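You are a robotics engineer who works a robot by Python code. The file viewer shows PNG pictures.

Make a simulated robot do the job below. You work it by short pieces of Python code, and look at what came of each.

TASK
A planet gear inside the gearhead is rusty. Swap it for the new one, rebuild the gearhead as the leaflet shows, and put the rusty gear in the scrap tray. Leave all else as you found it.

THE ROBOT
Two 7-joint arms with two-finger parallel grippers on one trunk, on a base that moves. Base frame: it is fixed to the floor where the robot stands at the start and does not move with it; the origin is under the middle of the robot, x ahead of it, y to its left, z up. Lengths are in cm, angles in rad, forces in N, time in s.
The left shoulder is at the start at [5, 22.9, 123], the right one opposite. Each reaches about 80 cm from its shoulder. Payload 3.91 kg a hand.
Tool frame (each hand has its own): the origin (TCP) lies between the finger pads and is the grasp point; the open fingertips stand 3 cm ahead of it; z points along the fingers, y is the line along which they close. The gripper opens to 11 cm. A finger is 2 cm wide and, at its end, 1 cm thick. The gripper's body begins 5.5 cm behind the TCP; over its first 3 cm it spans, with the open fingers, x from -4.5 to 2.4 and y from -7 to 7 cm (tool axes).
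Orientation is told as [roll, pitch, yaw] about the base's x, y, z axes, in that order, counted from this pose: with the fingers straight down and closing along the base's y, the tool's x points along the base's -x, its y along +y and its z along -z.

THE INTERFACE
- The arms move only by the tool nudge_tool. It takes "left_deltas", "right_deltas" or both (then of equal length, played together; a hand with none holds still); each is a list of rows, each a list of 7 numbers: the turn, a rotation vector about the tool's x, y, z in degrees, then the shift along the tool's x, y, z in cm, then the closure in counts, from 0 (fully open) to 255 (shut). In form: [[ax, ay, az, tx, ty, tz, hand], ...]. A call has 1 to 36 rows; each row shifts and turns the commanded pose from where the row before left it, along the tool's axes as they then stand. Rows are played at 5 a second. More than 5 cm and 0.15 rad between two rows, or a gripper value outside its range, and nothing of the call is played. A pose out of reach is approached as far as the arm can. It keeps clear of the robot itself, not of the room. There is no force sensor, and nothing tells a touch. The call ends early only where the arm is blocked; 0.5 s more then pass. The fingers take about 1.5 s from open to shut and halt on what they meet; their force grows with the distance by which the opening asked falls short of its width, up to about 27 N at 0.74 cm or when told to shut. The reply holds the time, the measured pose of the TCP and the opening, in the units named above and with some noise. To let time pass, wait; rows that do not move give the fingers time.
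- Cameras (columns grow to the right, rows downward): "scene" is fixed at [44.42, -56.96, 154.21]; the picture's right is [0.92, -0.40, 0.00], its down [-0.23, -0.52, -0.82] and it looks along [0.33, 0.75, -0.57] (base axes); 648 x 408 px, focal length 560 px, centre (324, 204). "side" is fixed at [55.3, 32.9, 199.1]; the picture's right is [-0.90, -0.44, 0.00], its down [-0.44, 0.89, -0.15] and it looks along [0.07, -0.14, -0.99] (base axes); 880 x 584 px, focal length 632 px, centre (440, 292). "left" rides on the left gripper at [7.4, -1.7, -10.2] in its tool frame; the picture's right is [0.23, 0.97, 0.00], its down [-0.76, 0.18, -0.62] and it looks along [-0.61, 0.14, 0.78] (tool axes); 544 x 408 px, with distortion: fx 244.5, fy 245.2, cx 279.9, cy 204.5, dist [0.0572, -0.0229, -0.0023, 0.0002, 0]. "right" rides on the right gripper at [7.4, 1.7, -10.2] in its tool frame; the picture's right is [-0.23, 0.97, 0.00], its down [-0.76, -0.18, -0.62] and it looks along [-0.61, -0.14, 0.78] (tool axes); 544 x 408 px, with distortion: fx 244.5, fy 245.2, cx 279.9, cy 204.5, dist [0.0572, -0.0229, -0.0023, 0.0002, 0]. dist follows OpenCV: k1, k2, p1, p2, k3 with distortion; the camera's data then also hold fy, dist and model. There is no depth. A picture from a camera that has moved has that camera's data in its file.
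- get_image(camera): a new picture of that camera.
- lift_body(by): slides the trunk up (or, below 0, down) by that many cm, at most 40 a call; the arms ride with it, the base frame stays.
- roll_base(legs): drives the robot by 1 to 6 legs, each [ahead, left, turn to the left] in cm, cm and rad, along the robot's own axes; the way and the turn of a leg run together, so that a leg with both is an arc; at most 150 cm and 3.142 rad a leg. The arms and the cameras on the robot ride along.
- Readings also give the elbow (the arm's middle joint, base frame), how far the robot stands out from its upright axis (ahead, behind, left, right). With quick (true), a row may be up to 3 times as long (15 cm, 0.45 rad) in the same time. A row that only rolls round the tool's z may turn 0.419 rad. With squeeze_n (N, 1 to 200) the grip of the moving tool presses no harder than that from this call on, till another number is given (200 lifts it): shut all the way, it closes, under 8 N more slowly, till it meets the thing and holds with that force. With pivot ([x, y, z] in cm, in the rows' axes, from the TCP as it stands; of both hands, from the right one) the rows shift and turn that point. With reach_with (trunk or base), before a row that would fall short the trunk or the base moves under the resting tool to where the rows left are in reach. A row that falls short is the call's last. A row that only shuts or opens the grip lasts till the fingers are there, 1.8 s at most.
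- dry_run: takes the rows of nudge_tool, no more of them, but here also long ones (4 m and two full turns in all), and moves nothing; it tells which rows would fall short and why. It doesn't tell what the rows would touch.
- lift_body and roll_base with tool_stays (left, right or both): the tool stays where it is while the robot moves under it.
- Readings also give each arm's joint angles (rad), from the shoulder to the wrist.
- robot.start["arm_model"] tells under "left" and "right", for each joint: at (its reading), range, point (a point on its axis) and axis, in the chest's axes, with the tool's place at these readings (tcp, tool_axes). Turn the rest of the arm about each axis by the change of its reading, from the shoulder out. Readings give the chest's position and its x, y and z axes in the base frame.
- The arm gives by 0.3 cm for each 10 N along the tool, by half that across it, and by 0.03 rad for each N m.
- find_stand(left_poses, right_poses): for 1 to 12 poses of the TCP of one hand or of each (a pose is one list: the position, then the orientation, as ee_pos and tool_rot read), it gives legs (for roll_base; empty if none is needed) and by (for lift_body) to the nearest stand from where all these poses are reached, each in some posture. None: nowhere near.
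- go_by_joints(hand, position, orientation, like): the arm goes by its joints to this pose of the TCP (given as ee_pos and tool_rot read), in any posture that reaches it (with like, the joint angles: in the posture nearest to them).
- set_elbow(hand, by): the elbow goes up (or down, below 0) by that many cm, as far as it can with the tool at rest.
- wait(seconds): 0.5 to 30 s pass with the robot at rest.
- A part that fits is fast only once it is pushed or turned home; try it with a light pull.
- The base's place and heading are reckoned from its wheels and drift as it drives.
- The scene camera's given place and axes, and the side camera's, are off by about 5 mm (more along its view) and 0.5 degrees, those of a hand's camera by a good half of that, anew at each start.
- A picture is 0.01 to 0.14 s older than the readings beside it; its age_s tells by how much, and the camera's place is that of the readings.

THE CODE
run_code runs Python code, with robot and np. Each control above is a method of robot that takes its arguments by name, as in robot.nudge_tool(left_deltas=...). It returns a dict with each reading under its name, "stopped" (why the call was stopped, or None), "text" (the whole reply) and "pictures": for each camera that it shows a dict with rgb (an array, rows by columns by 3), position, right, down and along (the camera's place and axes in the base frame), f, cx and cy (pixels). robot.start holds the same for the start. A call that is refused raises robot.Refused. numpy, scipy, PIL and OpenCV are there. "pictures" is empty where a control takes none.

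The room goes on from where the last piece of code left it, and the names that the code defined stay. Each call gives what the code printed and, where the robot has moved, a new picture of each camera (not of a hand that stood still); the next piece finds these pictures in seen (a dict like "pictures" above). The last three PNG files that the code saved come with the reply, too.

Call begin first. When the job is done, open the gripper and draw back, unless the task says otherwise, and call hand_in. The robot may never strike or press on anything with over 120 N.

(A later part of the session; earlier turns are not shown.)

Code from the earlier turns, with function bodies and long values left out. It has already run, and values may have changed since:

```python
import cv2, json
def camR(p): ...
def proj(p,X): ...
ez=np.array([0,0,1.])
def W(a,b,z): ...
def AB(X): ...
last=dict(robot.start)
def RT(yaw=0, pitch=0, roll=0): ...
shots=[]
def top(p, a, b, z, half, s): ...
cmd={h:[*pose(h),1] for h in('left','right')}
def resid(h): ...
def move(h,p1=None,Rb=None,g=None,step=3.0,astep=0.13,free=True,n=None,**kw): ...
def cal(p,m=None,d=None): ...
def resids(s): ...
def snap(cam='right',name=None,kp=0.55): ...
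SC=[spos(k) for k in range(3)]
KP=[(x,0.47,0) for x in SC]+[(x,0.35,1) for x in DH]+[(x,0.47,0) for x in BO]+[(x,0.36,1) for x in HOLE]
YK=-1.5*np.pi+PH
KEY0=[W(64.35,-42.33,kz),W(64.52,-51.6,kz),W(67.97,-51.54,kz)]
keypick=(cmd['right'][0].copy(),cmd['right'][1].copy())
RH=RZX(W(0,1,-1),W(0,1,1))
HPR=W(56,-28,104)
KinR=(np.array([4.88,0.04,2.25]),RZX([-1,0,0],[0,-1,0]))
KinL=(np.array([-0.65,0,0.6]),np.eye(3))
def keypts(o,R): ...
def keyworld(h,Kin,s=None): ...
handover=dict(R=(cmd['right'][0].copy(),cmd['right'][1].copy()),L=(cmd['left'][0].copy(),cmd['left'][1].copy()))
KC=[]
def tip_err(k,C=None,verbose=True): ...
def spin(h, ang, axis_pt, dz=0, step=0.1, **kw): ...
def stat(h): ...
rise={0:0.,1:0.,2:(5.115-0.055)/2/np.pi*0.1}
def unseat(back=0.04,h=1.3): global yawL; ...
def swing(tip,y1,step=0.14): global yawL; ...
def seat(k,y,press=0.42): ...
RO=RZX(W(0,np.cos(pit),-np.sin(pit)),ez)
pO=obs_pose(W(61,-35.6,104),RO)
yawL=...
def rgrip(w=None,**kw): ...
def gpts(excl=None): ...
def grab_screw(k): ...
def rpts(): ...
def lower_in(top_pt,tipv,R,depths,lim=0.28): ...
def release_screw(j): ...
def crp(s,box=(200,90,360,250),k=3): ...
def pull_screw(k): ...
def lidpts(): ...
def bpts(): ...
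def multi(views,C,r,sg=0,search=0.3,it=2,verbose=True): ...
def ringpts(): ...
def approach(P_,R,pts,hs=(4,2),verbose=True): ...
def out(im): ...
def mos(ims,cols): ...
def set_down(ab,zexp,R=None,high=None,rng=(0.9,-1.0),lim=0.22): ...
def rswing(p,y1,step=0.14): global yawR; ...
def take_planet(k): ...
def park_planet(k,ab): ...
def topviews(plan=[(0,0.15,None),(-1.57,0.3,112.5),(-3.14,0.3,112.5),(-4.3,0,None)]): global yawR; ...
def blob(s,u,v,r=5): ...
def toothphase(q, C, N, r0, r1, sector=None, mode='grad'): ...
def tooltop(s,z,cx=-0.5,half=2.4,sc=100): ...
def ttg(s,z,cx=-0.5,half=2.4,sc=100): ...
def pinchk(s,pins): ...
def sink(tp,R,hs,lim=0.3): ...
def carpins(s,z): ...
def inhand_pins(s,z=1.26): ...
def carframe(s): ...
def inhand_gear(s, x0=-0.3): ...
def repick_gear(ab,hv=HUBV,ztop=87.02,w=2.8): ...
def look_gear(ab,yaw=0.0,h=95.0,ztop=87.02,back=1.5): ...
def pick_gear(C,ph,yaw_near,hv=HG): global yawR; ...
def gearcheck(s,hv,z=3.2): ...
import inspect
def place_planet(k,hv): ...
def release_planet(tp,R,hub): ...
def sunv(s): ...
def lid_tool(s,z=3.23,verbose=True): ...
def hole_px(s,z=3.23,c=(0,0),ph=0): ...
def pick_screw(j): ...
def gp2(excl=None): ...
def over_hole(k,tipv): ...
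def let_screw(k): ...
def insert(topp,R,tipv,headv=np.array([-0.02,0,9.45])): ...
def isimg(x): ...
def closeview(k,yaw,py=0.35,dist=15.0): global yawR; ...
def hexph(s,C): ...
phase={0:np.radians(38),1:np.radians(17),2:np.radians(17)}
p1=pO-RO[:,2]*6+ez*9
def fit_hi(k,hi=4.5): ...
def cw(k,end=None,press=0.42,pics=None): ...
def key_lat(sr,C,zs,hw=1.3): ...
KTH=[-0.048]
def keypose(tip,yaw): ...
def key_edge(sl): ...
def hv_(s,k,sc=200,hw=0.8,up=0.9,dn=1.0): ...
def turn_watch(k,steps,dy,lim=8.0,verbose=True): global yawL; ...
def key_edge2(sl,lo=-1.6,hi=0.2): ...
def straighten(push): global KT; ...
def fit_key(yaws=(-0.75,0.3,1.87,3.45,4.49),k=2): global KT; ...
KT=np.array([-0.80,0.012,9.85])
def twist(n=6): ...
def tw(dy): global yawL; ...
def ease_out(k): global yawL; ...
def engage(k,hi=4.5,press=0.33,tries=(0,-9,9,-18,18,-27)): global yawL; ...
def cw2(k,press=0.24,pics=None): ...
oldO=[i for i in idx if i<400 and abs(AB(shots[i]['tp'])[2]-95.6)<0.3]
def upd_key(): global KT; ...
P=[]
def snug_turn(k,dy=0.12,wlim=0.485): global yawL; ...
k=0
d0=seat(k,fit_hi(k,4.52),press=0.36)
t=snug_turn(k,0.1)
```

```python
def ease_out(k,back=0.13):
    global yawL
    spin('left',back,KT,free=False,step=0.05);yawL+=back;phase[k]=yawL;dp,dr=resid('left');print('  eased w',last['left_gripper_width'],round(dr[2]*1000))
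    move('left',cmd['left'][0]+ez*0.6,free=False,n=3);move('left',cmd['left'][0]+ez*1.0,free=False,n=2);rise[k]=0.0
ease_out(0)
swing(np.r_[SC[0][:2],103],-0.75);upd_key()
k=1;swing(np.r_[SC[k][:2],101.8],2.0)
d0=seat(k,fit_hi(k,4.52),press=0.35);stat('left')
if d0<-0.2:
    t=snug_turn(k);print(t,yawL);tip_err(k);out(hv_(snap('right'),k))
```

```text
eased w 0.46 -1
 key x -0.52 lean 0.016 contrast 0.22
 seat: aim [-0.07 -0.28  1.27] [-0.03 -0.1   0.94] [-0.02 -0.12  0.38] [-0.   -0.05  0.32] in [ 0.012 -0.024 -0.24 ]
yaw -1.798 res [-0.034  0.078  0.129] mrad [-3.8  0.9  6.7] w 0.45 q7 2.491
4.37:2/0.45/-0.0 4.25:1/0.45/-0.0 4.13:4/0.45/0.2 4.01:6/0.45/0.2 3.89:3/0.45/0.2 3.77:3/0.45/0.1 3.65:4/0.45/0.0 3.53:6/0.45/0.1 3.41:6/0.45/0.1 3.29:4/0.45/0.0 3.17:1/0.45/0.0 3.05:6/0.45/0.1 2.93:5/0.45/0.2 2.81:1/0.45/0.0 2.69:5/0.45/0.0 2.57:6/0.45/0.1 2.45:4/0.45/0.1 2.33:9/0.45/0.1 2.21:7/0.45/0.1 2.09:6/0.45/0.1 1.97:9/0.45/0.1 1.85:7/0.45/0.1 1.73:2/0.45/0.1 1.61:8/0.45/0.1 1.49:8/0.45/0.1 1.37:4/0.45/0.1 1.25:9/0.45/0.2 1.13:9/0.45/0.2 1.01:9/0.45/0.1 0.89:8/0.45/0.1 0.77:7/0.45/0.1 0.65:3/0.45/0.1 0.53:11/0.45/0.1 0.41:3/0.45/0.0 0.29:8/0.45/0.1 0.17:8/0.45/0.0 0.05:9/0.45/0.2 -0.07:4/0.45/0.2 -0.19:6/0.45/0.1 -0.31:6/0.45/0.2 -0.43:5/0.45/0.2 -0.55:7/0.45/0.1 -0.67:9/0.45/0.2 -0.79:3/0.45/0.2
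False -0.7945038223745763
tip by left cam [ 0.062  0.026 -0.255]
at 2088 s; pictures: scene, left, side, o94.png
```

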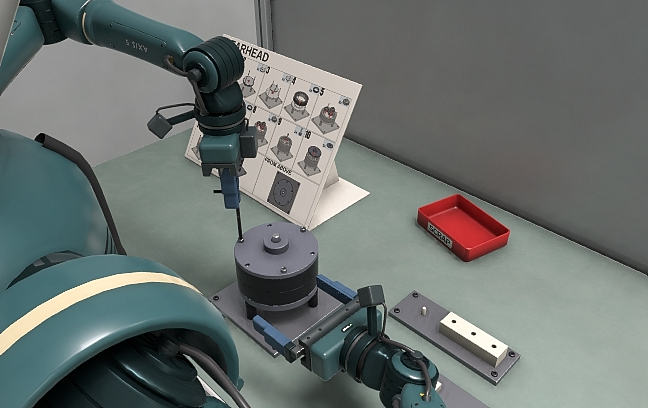

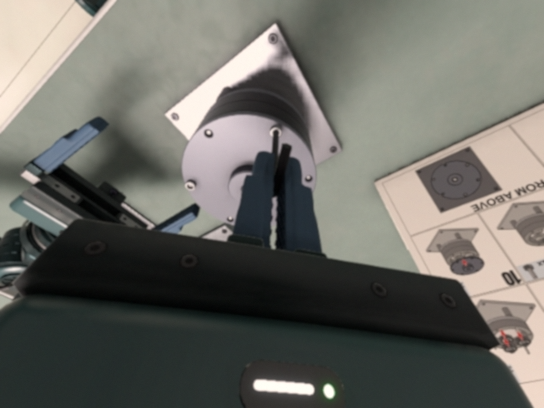

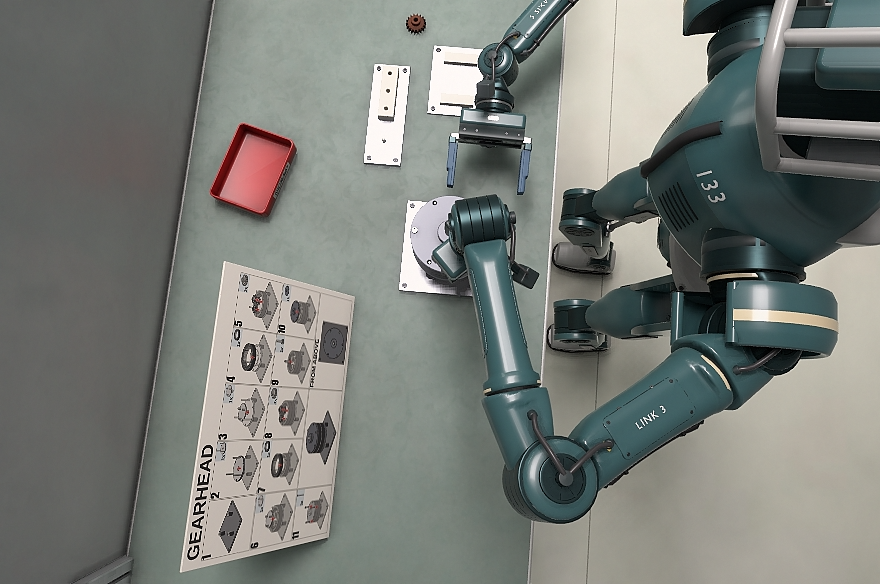

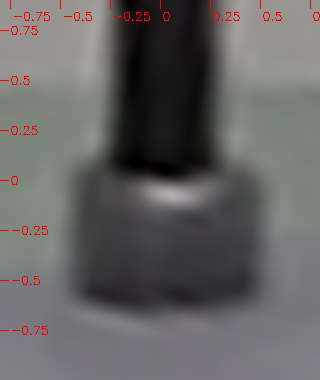

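```python
unseat(-0.04,h=1.0);phase[k]=yawL;upd_key()
d0=seat(k,fit_hi(k,4.52),press=0.35);stat('left')
def snug_turn(k,dy=0.1,wlim=0.50):
    global yawL
    log=[]
    while yawL-dy>-0.86:
        spin('left',-dy,KT,step=0.14,free=False);yawL-=dy;phase[k]=yawL+0.03
        dp,dr=resid('left');w=last['left_gripper_width'];log.append(f'{yawL:.2f}:{dr[2]*1000:.0f}/{w}/{dp[2]:.1f}')
        if w>wlim or dr[2]>0.025: print(' '.join(log));return True
    print(' '.join(log));return False
t=snug_turn(k,0.1);print(t,yawL);tip_err(k);out(hv_(snap('right'),k))
```

```text
key x -0.5 lean 0.018 contrast 0.24
 seat: aim [0.06 0.03 1.38] [-0.02 -0.06  0.94] [0.04 0.06 0.3 ] [-0.1  -0.    0.31] [0.08 0.04 0.5 ] in [-0.01  -0.03  -0.258]
yaw -1.802 res [ 0.032 -0.047  0.071] mrad [-2.1 -1.6 -6.3] w 0.45 q7 2.47
4.38:-5/0.45/0.1 4.28:-2/0.45/0.1 4.18:-4/0.45/0.1 4.08:1/0.45/0.1 3.98:-1/0.45/0.1 3.88:-4/0.45/0.1 3.78:-4/0.45/0.1 3.68:-2/0.45/0.1 3.58:-1/0.45/0.1 3.48:-2/0.45/0.1 3.38:-2/0.45/0.1 3.28:-0/0.45/0.0 3.18:1/0.45/0.0 3.08:-0/0.45/0.1 2.98:-2/0.45/0.1 2.88:3/0.45/0.1 2.78:4/0.45/0.1 2.68:2/0.45/0.0 2.58:2/0.45/0.1 2.48:3/0.45/-0.0 2.38:-0/0.45/-0.0 2.28:3/0.45/0.0 2.18:6/0.45/0.0 2.08:5/0.45/0.0 1.98:-3/0.45/0.0 1.88:-0/0.45/0.0 1.78:1/0.45/0.0 1.68:7/0.45/0.0 1.58:5/0.45/0.1 1.48:3/0.45/0.1 1.38:8/0.45/-0.1 1.28:5/0.46/0.1 1.18:-0/0.46/0.1 1.08:9/0.46/0.1 0.98:5/0.46/-0.1 0.88:2/0.46/-0.0 0.78:-2/0.46/0.2 0.68:3/0.46/0.2 0.58:4/0.47/0.0 0.48:-3/0.47/0.1 0.38:4/0.47/0.1 0.28:1/0.46/-0.0 0.18:2/0.6/-0.0
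True 0.18148393360841072
tip by left cam [-0.025  0.036 -0.254]
at 2127 s; pictures: scene, left, side, o95.png
```

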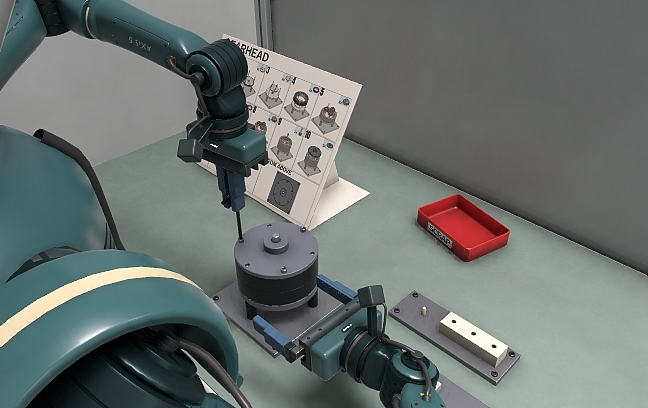

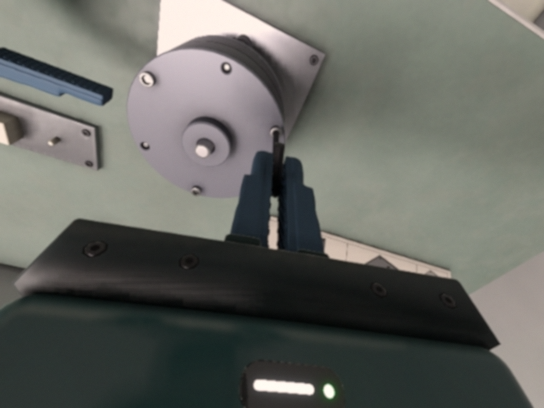

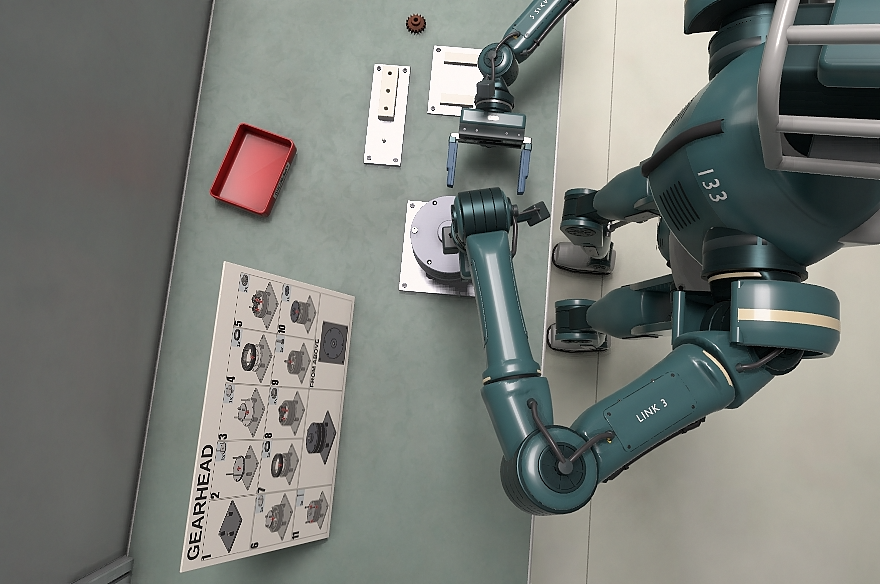

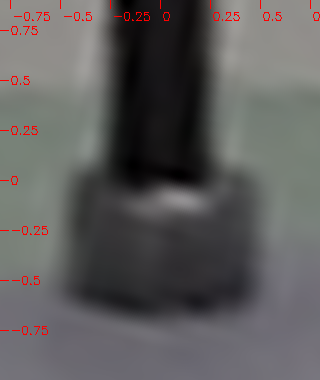

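```python
ease_out(1,0.15)
swing(np.r_[SC[1][:2],101.8],-0.75);upd_key();print(last['left_gripper_width'])
k=2;swing(np.r_[SC[k][:2],101.8],1.5)
d0=seat(k,fit_hi(k,3.4),press=0.35);stat('left')
t=snug_turn(k,0.07);print(t,yawL);tip_err(k);out(hv_(snap('right'),k))
```

```text
eased w 0.44 -13
 key x -0.35 lean 0.035 contrast 0.25
0.43
 seat: aim [-0.11 -0.03  1.45] [-0.02  0.06  0.93] [ 0.08 -0.    0.42] [0.04 0.01 0.18] in [ 0.026 -0.027 -0.152]
yaw 2.745 res [ 0.087 -0.045  0.148] mrad [-0.8 -1.8  2.6] w 0.43 q7 0.862
2.68:6/0.43/0.2 2.61:1/0.43/0.2 2.54:17/0.43/0.3 2.47:21/0.5/0.3 2.40:26/0.59/0.3
True 2.3953828583761827
tip by left cam [-0.01  -0.013 -0.161]
at 2144 s; pictures: scene, left, side, o96.png
```

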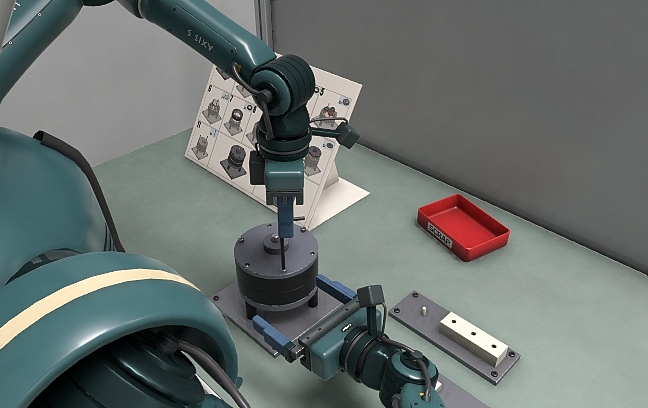

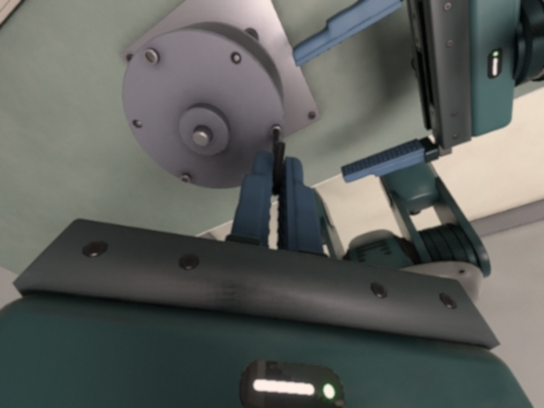

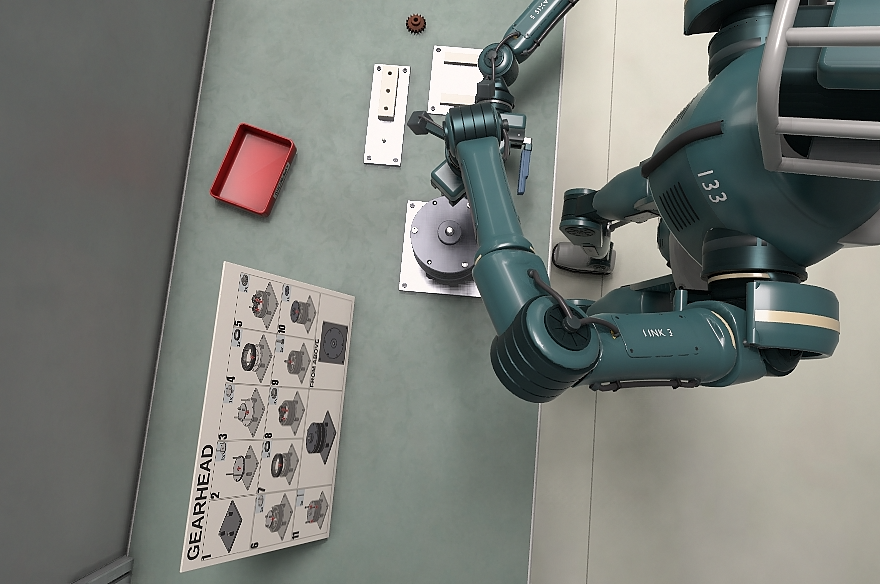

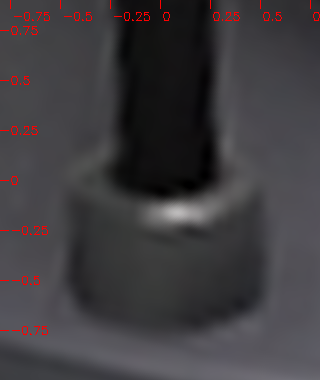

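```python
ease_out(2,0.15)
swing(np.r_[SC[2][:2],101.8],-0.75);upd_key();print(last['left_gripper_width'])
sol=fit_key(yaws=(-0.75,0.3,1.87,3.45))
swing(np.r_[SC[2][:2],103],3.45)
print(handover);print(RH,AB(HPR) if np.shape(HPR)==(3,) else HPR,KinR,KinL,keypick,YK)
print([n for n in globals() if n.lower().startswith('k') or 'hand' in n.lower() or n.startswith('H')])
```

```text
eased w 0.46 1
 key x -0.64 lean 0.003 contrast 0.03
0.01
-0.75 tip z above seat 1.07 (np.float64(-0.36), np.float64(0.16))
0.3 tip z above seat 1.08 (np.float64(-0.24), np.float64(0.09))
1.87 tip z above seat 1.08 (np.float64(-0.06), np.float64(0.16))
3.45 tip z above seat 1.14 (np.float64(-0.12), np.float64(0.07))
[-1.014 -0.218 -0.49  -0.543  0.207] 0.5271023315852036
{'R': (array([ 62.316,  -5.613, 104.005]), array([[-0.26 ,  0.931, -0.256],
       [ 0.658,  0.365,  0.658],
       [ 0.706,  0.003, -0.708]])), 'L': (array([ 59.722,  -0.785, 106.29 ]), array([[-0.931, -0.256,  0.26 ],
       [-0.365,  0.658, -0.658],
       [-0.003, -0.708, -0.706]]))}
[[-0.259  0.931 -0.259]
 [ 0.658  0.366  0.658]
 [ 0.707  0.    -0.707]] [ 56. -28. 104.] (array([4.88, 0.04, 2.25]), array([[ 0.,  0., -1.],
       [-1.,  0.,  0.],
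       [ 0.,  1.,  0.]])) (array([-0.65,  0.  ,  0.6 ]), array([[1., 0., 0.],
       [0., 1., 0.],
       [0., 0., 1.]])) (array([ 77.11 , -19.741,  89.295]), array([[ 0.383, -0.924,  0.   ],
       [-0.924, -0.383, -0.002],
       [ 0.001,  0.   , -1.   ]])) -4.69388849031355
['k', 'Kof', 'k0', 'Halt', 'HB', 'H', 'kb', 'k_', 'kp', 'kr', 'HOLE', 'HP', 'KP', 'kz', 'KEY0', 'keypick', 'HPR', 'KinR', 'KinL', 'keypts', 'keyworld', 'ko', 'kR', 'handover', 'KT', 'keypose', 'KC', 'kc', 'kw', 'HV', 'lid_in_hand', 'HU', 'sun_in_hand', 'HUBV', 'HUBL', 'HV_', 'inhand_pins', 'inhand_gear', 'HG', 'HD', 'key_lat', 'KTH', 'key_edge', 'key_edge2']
at 2162 s; pictures: scene, left, side, o97.png
```

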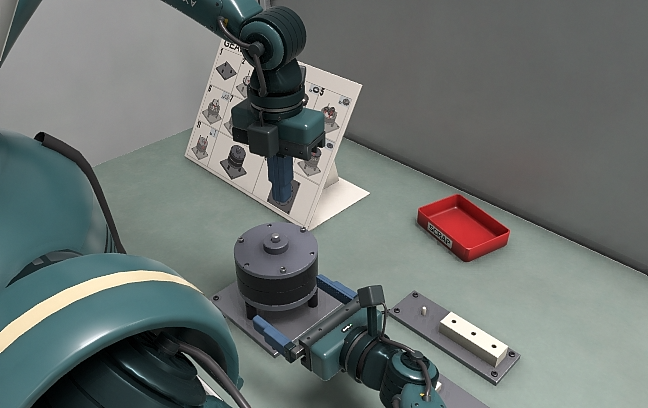

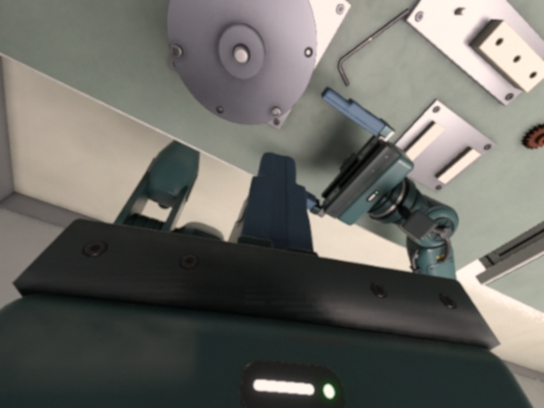

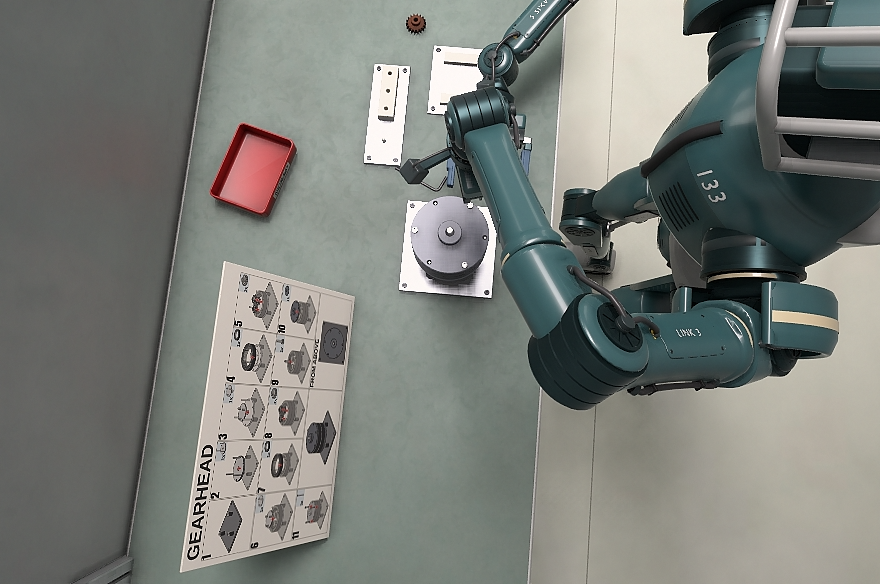

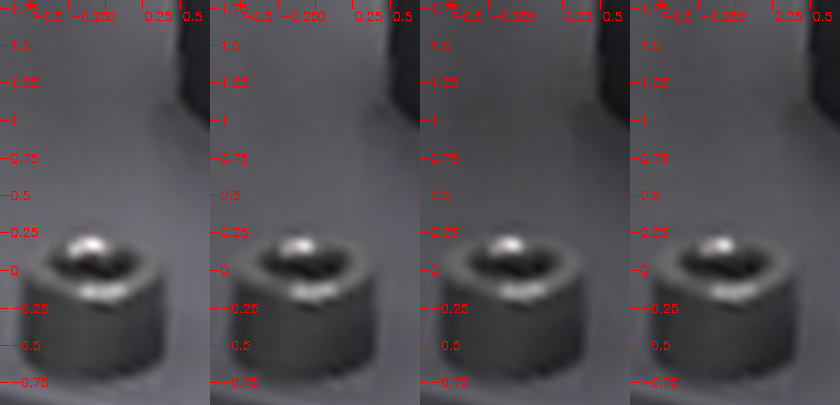

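```python
swing(W(58,0,105),1.8);swing(W(58,16,105),0.0)
move('right',pO-RO[:,2]*4+ez*1,RO,free=False,step=1.5);move('right',p1,RO,free=False)
move('right',W(64,-33,107),RT(-np.pi/2),free=False);yawR=-np.pi/2
move('right',W(72,-32,103),RT(yawR),free=False);sK=[snap(kp=0.8)]
out(top(cal(sK[0]),72,-27,85.3,10,45));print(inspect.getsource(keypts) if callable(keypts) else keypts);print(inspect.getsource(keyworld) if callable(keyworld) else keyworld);print(KEY0,KP,KC)
```

```text
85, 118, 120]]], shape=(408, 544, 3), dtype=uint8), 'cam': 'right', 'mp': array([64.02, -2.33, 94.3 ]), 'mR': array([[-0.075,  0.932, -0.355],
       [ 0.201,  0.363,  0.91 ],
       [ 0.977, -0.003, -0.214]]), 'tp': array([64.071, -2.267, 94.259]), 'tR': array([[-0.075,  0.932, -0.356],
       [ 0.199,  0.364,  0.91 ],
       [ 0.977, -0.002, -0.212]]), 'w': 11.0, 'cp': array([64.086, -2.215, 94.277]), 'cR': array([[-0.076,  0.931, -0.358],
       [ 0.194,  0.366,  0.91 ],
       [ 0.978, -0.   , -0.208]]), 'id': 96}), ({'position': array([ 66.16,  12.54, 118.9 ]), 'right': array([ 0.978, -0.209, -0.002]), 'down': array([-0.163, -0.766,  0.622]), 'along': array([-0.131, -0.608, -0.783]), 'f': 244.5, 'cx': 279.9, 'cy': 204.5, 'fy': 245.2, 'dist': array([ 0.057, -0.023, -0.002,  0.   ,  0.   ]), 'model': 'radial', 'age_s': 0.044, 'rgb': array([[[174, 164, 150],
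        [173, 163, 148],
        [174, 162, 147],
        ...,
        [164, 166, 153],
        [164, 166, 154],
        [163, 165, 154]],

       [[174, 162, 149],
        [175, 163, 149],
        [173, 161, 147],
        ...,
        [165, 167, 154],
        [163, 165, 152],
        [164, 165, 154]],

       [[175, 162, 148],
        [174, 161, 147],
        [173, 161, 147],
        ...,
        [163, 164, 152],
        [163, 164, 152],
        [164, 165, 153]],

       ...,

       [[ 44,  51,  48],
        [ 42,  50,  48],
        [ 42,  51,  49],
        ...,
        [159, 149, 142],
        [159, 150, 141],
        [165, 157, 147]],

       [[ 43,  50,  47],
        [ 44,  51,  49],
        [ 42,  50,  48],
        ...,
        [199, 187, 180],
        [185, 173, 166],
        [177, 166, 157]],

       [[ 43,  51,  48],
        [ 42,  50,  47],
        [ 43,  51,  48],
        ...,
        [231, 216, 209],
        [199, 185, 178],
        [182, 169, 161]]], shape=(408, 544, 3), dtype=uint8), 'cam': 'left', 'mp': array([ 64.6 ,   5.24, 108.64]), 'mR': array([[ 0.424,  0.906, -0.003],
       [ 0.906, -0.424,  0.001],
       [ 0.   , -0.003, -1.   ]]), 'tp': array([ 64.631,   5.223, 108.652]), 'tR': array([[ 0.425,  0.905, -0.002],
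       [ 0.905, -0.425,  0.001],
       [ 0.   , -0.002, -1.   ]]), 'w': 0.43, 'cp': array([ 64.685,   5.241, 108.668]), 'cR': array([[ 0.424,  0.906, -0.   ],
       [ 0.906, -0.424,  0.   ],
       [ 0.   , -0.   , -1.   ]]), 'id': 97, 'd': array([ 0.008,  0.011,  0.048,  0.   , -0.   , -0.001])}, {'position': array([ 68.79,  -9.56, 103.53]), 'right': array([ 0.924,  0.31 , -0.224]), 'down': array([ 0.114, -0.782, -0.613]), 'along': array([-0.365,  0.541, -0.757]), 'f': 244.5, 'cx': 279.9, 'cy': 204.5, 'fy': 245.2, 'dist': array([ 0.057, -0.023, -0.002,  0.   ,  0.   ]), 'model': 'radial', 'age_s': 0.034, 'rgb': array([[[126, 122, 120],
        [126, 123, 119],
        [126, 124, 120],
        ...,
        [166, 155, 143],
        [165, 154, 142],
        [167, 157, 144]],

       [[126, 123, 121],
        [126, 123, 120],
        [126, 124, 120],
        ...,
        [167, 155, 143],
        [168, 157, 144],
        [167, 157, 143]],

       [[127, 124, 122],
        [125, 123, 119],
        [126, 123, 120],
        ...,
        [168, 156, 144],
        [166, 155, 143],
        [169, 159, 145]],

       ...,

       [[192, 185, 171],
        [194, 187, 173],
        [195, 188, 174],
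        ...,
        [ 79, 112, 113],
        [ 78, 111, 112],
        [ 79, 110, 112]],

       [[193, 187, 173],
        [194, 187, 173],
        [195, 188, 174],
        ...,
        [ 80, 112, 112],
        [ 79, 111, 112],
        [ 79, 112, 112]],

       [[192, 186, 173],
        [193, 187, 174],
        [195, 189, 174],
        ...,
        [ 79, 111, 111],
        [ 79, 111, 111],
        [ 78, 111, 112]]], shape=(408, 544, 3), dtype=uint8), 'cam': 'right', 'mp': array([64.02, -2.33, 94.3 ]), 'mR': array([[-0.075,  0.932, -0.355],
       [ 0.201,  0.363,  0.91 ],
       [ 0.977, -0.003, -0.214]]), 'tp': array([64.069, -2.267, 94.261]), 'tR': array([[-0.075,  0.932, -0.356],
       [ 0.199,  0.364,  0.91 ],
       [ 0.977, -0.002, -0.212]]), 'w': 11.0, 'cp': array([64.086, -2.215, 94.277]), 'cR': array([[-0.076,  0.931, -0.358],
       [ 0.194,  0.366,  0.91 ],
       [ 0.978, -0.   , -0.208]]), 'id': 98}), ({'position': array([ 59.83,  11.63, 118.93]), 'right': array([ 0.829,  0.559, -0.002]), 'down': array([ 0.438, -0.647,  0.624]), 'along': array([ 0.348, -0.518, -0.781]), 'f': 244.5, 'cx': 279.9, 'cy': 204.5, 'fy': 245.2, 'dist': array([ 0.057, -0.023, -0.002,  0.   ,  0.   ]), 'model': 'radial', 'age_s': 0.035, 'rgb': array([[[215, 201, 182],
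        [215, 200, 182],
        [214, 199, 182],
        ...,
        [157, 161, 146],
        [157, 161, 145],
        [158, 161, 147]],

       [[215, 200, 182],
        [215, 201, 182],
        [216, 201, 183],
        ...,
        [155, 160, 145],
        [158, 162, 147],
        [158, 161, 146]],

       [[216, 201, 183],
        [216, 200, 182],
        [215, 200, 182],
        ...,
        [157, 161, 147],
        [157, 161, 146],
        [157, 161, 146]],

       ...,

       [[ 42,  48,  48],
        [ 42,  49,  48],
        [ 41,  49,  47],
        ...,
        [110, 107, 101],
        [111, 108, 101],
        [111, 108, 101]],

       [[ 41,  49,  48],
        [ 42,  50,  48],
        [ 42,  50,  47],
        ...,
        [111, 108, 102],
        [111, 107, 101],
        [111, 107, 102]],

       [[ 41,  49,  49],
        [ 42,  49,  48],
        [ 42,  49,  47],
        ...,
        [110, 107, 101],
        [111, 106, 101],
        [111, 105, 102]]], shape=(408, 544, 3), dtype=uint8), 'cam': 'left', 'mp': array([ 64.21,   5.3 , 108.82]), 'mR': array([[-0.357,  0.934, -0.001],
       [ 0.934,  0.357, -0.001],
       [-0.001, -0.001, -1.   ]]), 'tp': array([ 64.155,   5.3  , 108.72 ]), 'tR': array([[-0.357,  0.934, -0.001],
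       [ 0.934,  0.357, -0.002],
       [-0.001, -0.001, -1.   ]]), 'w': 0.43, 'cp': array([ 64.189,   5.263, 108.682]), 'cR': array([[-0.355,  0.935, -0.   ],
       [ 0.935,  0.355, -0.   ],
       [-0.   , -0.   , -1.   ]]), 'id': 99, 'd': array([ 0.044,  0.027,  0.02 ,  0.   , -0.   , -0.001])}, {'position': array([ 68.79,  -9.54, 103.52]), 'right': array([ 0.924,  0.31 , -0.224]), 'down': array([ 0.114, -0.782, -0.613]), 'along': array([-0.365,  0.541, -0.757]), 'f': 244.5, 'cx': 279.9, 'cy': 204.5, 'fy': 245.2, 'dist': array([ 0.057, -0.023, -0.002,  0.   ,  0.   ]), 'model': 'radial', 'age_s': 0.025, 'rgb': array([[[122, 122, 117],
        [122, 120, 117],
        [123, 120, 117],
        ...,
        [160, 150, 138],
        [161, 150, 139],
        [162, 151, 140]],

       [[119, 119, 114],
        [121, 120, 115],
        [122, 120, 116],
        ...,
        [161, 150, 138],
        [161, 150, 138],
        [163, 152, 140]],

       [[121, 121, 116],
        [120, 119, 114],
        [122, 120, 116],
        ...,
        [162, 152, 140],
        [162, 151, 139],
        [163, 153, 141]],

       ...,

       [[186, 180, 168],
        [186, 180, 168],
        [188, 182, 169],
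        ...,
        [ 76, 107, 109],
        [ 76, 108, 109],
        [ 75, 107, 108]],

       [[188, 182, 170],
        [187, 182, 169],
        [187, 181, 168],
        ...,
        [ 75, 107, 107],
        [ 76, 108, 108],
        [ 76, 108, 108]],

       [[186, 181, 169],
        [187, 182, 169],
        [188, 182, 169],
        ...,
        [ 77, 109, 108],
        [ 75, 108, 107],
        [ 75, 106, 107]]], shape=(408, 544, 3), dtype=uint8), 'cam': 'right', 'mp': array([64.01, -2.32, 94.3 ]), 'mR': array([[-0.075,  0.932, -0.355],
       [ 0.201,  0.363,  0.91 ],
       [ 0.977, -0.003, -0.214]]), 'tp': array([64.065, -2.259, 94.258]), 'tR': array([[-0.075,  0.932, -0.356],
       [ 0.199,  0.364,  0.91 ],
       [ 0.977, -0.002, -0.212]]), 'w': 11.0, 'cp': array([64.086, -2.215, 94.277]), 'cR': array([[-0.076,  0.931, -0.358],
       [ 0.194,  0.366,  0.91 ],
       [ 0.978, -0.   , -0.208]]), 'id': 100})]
at 2174 s; pictures: scene, right, left, side, o98.png
```

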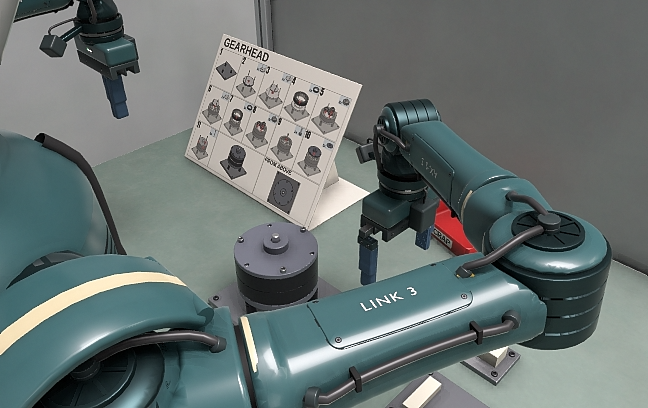

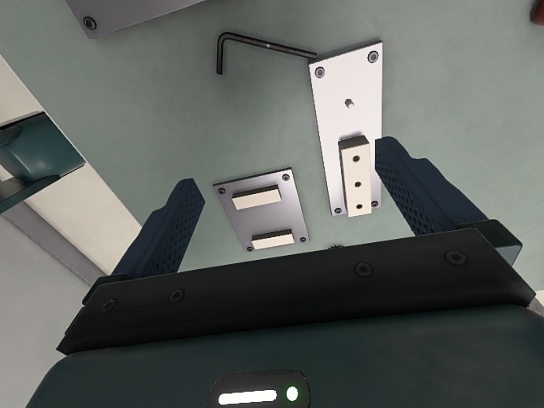

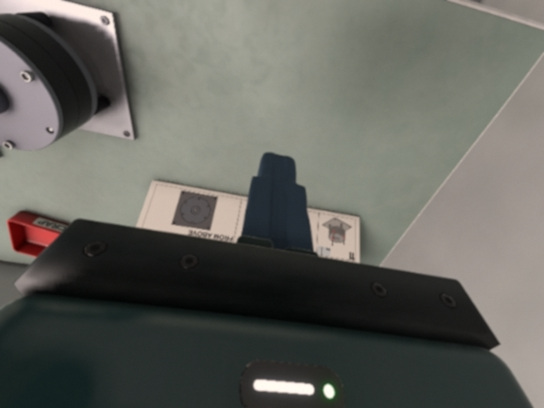

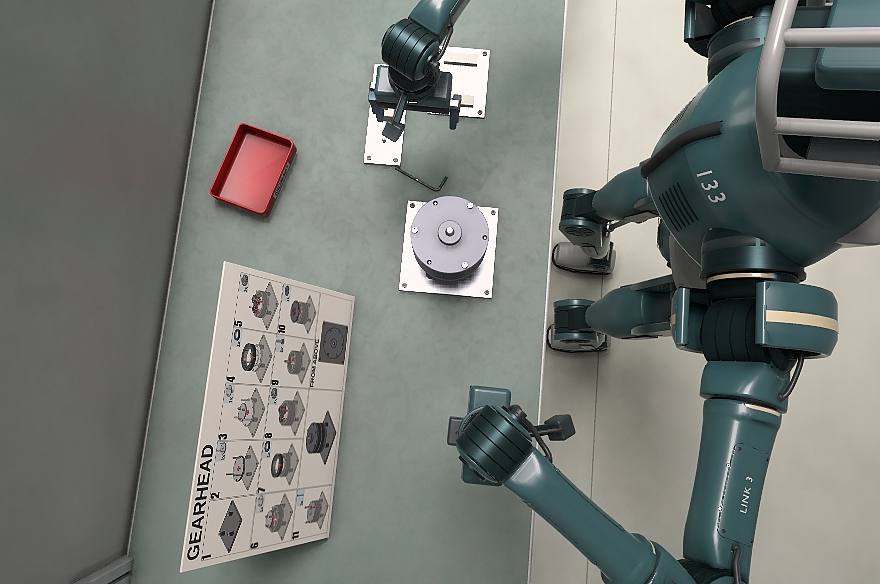

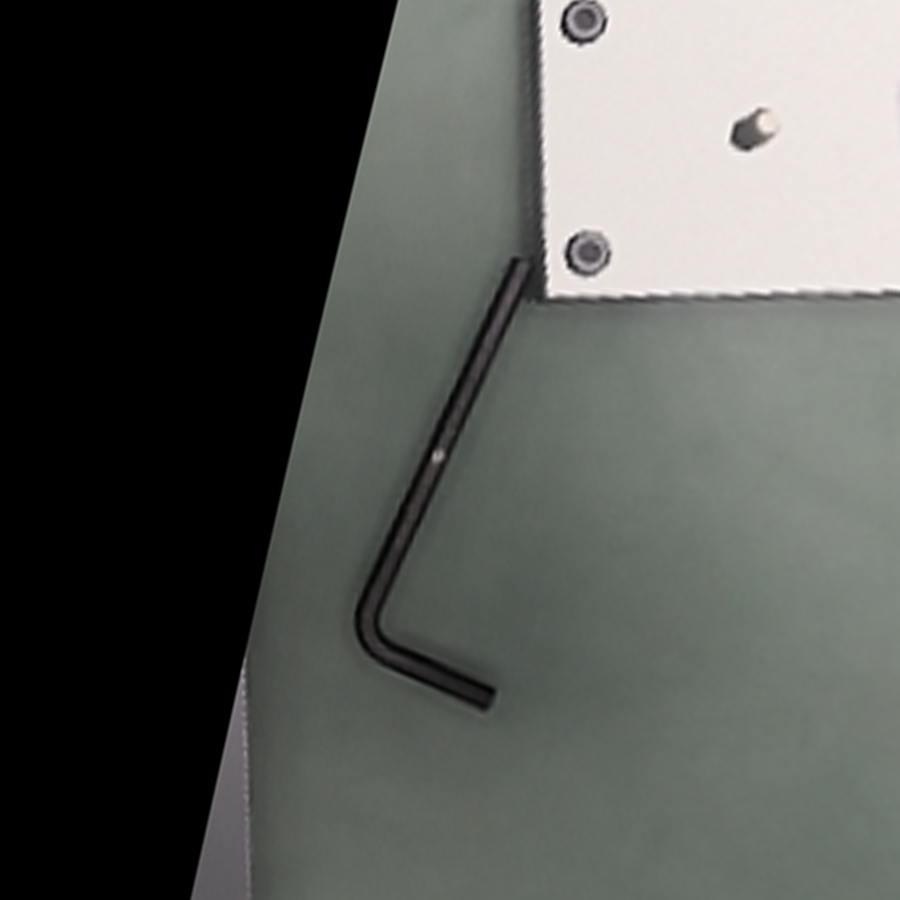

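```python
print(type(KEY0),KEY0 if len(str(KEY0))<600 else '');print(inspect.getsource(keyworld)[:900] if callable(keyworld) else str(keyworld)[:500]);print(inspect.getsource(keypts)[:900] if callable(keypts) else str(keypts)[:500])
c=[]
for i,s in enumerate(shots[:85]):
    if s['cam']!='right': continue
    q=cal(s);X=W(64.5,-44,86.5);uv=proj(q,X)[0];v=q['position']-X
    if camR(q)[2]@(-v)>5 and 60<uv[0]<480 and 30<uv[1]<200: c.append((i,round(np.linalg.norm(v)),round(np.degrees(np.arccos(v[2]/np.linalg.norm(v))))))
print(c)
best=sorted(c,key=lambda t:t[1]+t[2]*0.5)[:2]
mos([top(cal(shots[b[0]]),64.5,-44,86.55,9,33) for b in best]+[top(cal(sK[0]),64.5,-44,86.3,9,33)],3)
```

```text
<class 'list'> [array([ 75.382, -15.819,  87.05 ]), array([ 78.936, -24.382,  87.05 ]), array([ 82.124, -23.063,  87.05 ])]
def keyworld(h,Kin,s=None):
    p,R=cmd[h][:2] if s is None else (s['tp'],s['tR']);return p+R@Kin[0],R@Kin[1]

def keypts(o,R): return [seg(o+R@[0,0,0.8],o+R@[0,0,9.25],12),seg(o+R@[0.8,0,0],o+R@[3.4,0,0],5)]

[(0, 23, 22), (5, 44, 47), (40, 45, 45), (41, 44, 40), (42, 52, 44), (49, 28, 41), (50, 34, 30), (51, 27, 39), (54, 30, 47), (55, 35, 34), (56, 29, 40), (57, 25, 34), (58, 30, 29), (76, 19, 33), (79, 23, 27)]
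at 2174 s; pictures: o99.png
```

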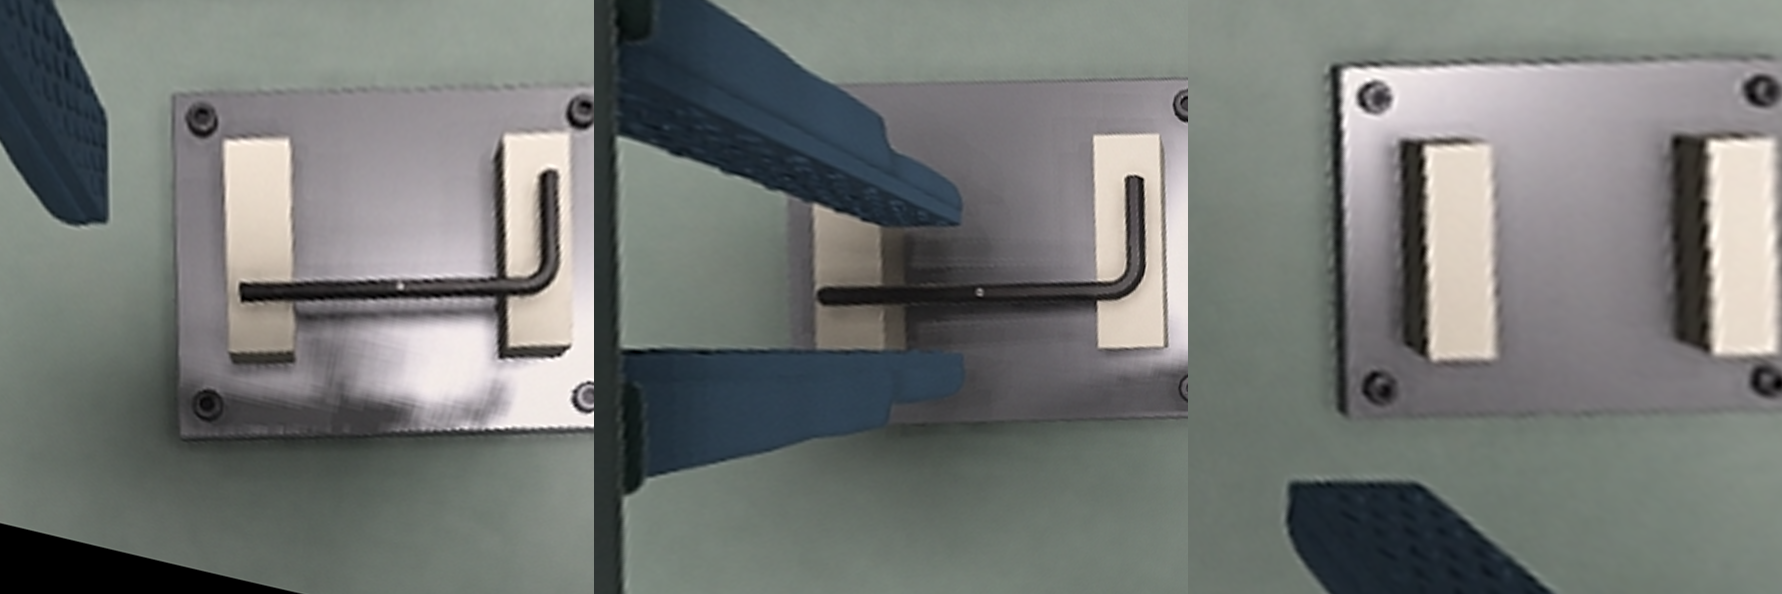

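```python
print([np.round(AB(x),2) for x in KEY0])
ktip=np.array([76.27,-28.58]);kcor=np.array([67.67,-24.98]);kd=(ktip-kcor)/np.linalg.norm(ktip-kcor)
yk=np.arctan2(kd[1],kd[0])-np.pi;print(yk)
G_=kcor+kd*6.0
rswing(W(*G_,104),yk);rgrip(5);R=RT(yk)
move('right',W(*(G_-kd*0.0),97),R,free=False,step=2);s=snap(kp=0.8);sK.append(s)
im=top(cal(s),72,-27,85.3,7,64)
for P_ in(ktip,kcor,G_): cv2.circle(im,(int(448-(P_[1]+27)*64),int(448-(P_[0]-72)*64)),3,(0,255,0),-1)
out(im)
```

```text
[array([ 64.35, -42.33,  87.05]), array([ 64.52, -51.6 ,  87.05]), array([ 67.97, -51.54,  87.05])]
-3.5380339368082345
at 2180 s; pictures: scene, right, side, o100.png
```

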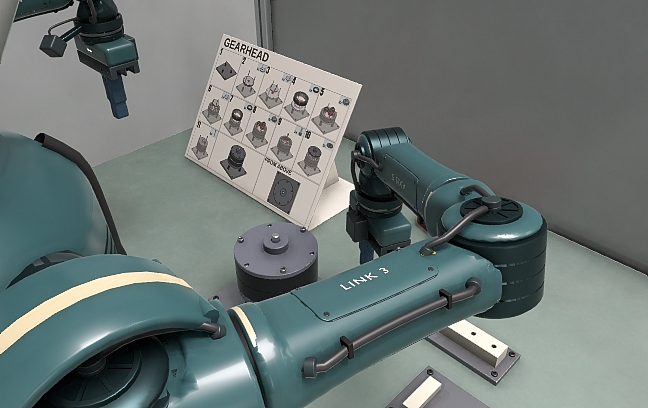

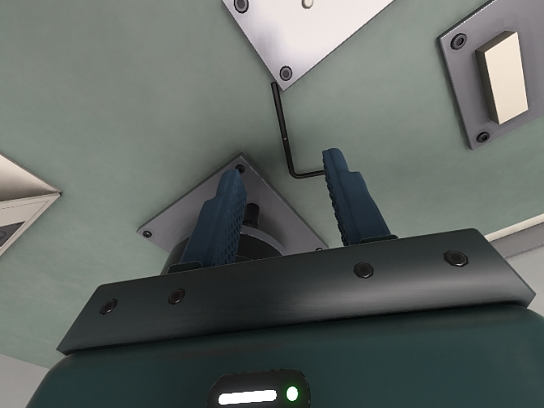

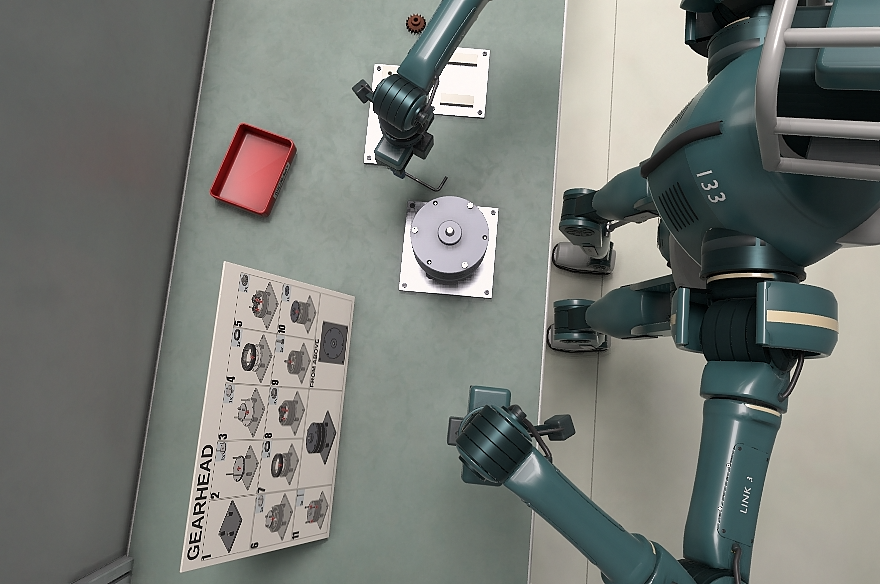

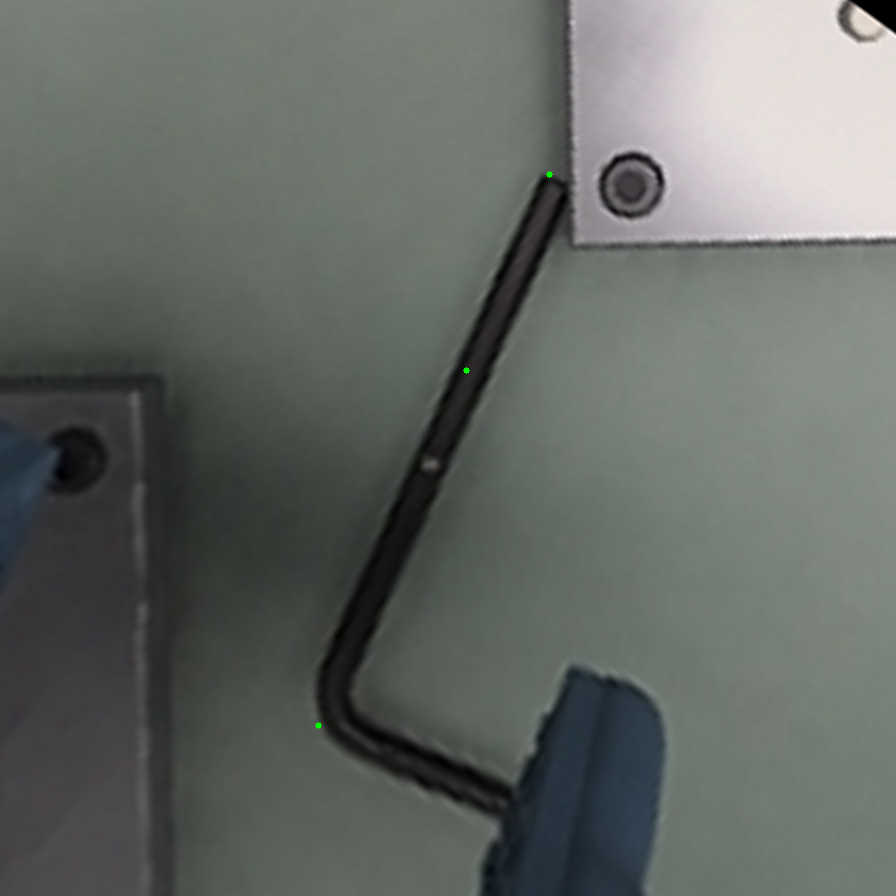

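```python
ktip=np.array([76.16,-28.66]);kcor=np.array([67.6,-25.0]);kd=(ktip-kcor)/np.linalg.norm(ktip-kcor);yk=np.arctan2(kd[1],kd[0])-np.pi;G_=kcor+kd*5.8
R=RT(yk);yawR=yk;rgrip(2.2)
move('right',W(*G_,92.5),R,free=False,step=1.0);stat('right');move('right',W(*G_,90),R,free=False,step=0.5);stat('right');s=snap(kp=0.7)
sd=snap('side');sc_=snap('scene')
mos([ttg(s,90-85.3,0,4,60),cv2.resize(sd['rgb'][110:270,340:500],(480,480),interpolation=cv2.INTER_CUBIC)],2)
```

```text
yaw 2.738 res [-0.119 -0.092  0.05 ] mrad [-2.6 -1.1 -1.5] w 2.25 q7 1.485
yaw 2.738 res [-0.093 -0.027  0.01 ] mrad [-2.6 -1.1 -1.5] w 2.25 q7 1.478
at 2184 s; pictures: scene, right, side, o101.png
```

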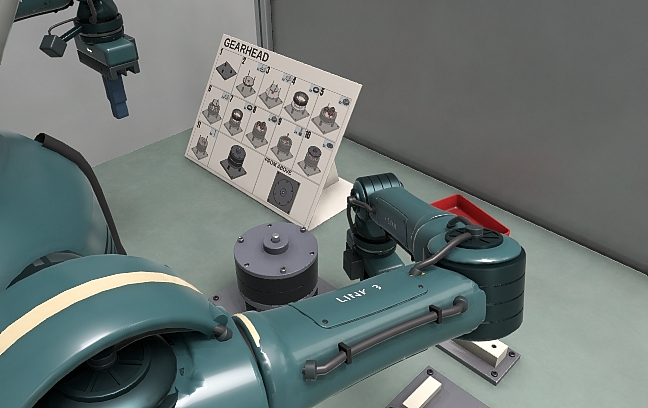

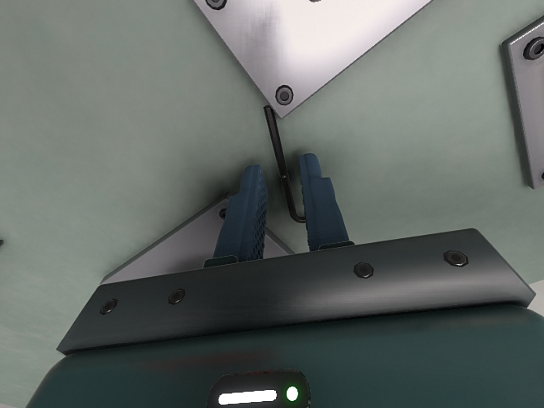

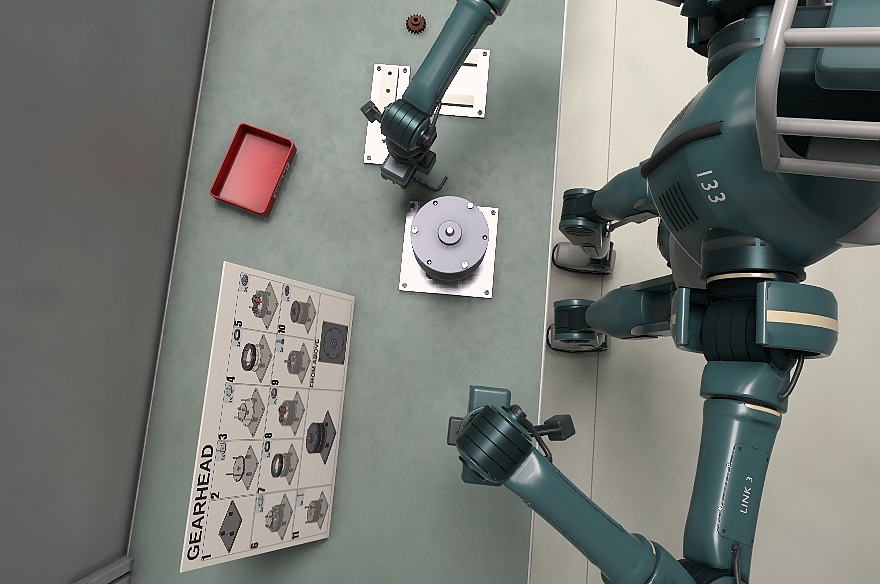

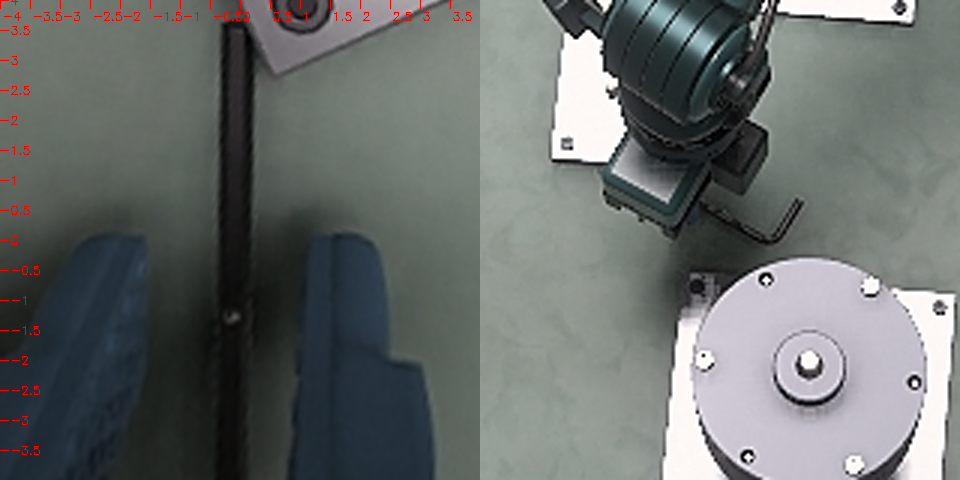

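```python
p=cmd['right'][0]+R[:,1]*-0.09;Gab=AB(p)[:2]
base=[]
for z in(89.2,88.7,88.4,88.25,88.1,87.95,87.8):
    move('right',W(*Gab,z),R,free=False,step=0.4);s=snap();a,b=resids(dict(s,tp=s['cp'],tR=s['cR']));m=(a+b)/2;print(z,np.round(AB(m[:3]),2));base.append(m[2])
    if z<88.3 and m[2]-np.median(base[:3])>0.14: break
zc=z+m[2]-np.median(base[:3]);print('contact',zc)
move('right',W(*Gab,zc+0.03),R,free=False);s0=snap()
rgrip(1.2);w=rgrip();print('w',w);stat('right');zgrab=zc+0.03
if 0.35<w<0.7:
    move('right',W(*Gab,zc+0.8),R,free=False,step=0.3);move('right',W(*Gab,zc+3),R,free=False,step=0.6);s1=snap();print(last['right_gripper_width'])
    mos([ttg(s0,2.78,-1,6,45),ttg(s1,2.78,-1,6,45)],2)
```

```text
89.2 [-0.14 -0.02 -0.05]
88.7 [-0.01 -0.01 -0.07]
88.4 [-0.12  0.07 -0.06]
88.25 [-0.09  0.07 -0.05]
88.1 [-0.08 -0.07  0.02]
87.95 [-0.02 -0.02  0.05]
87.8 [-0.01 -0.01  0.19]
contact 88.04935483810029
w 0.46
yaw 2.738 res [-0.095 -0.08  -0.119] mrad [-2.6 -1.1 -1.5] w 0.46 q7 1.466
0.46
at 2192 s; pictures: scene, right, side, o102.png
```

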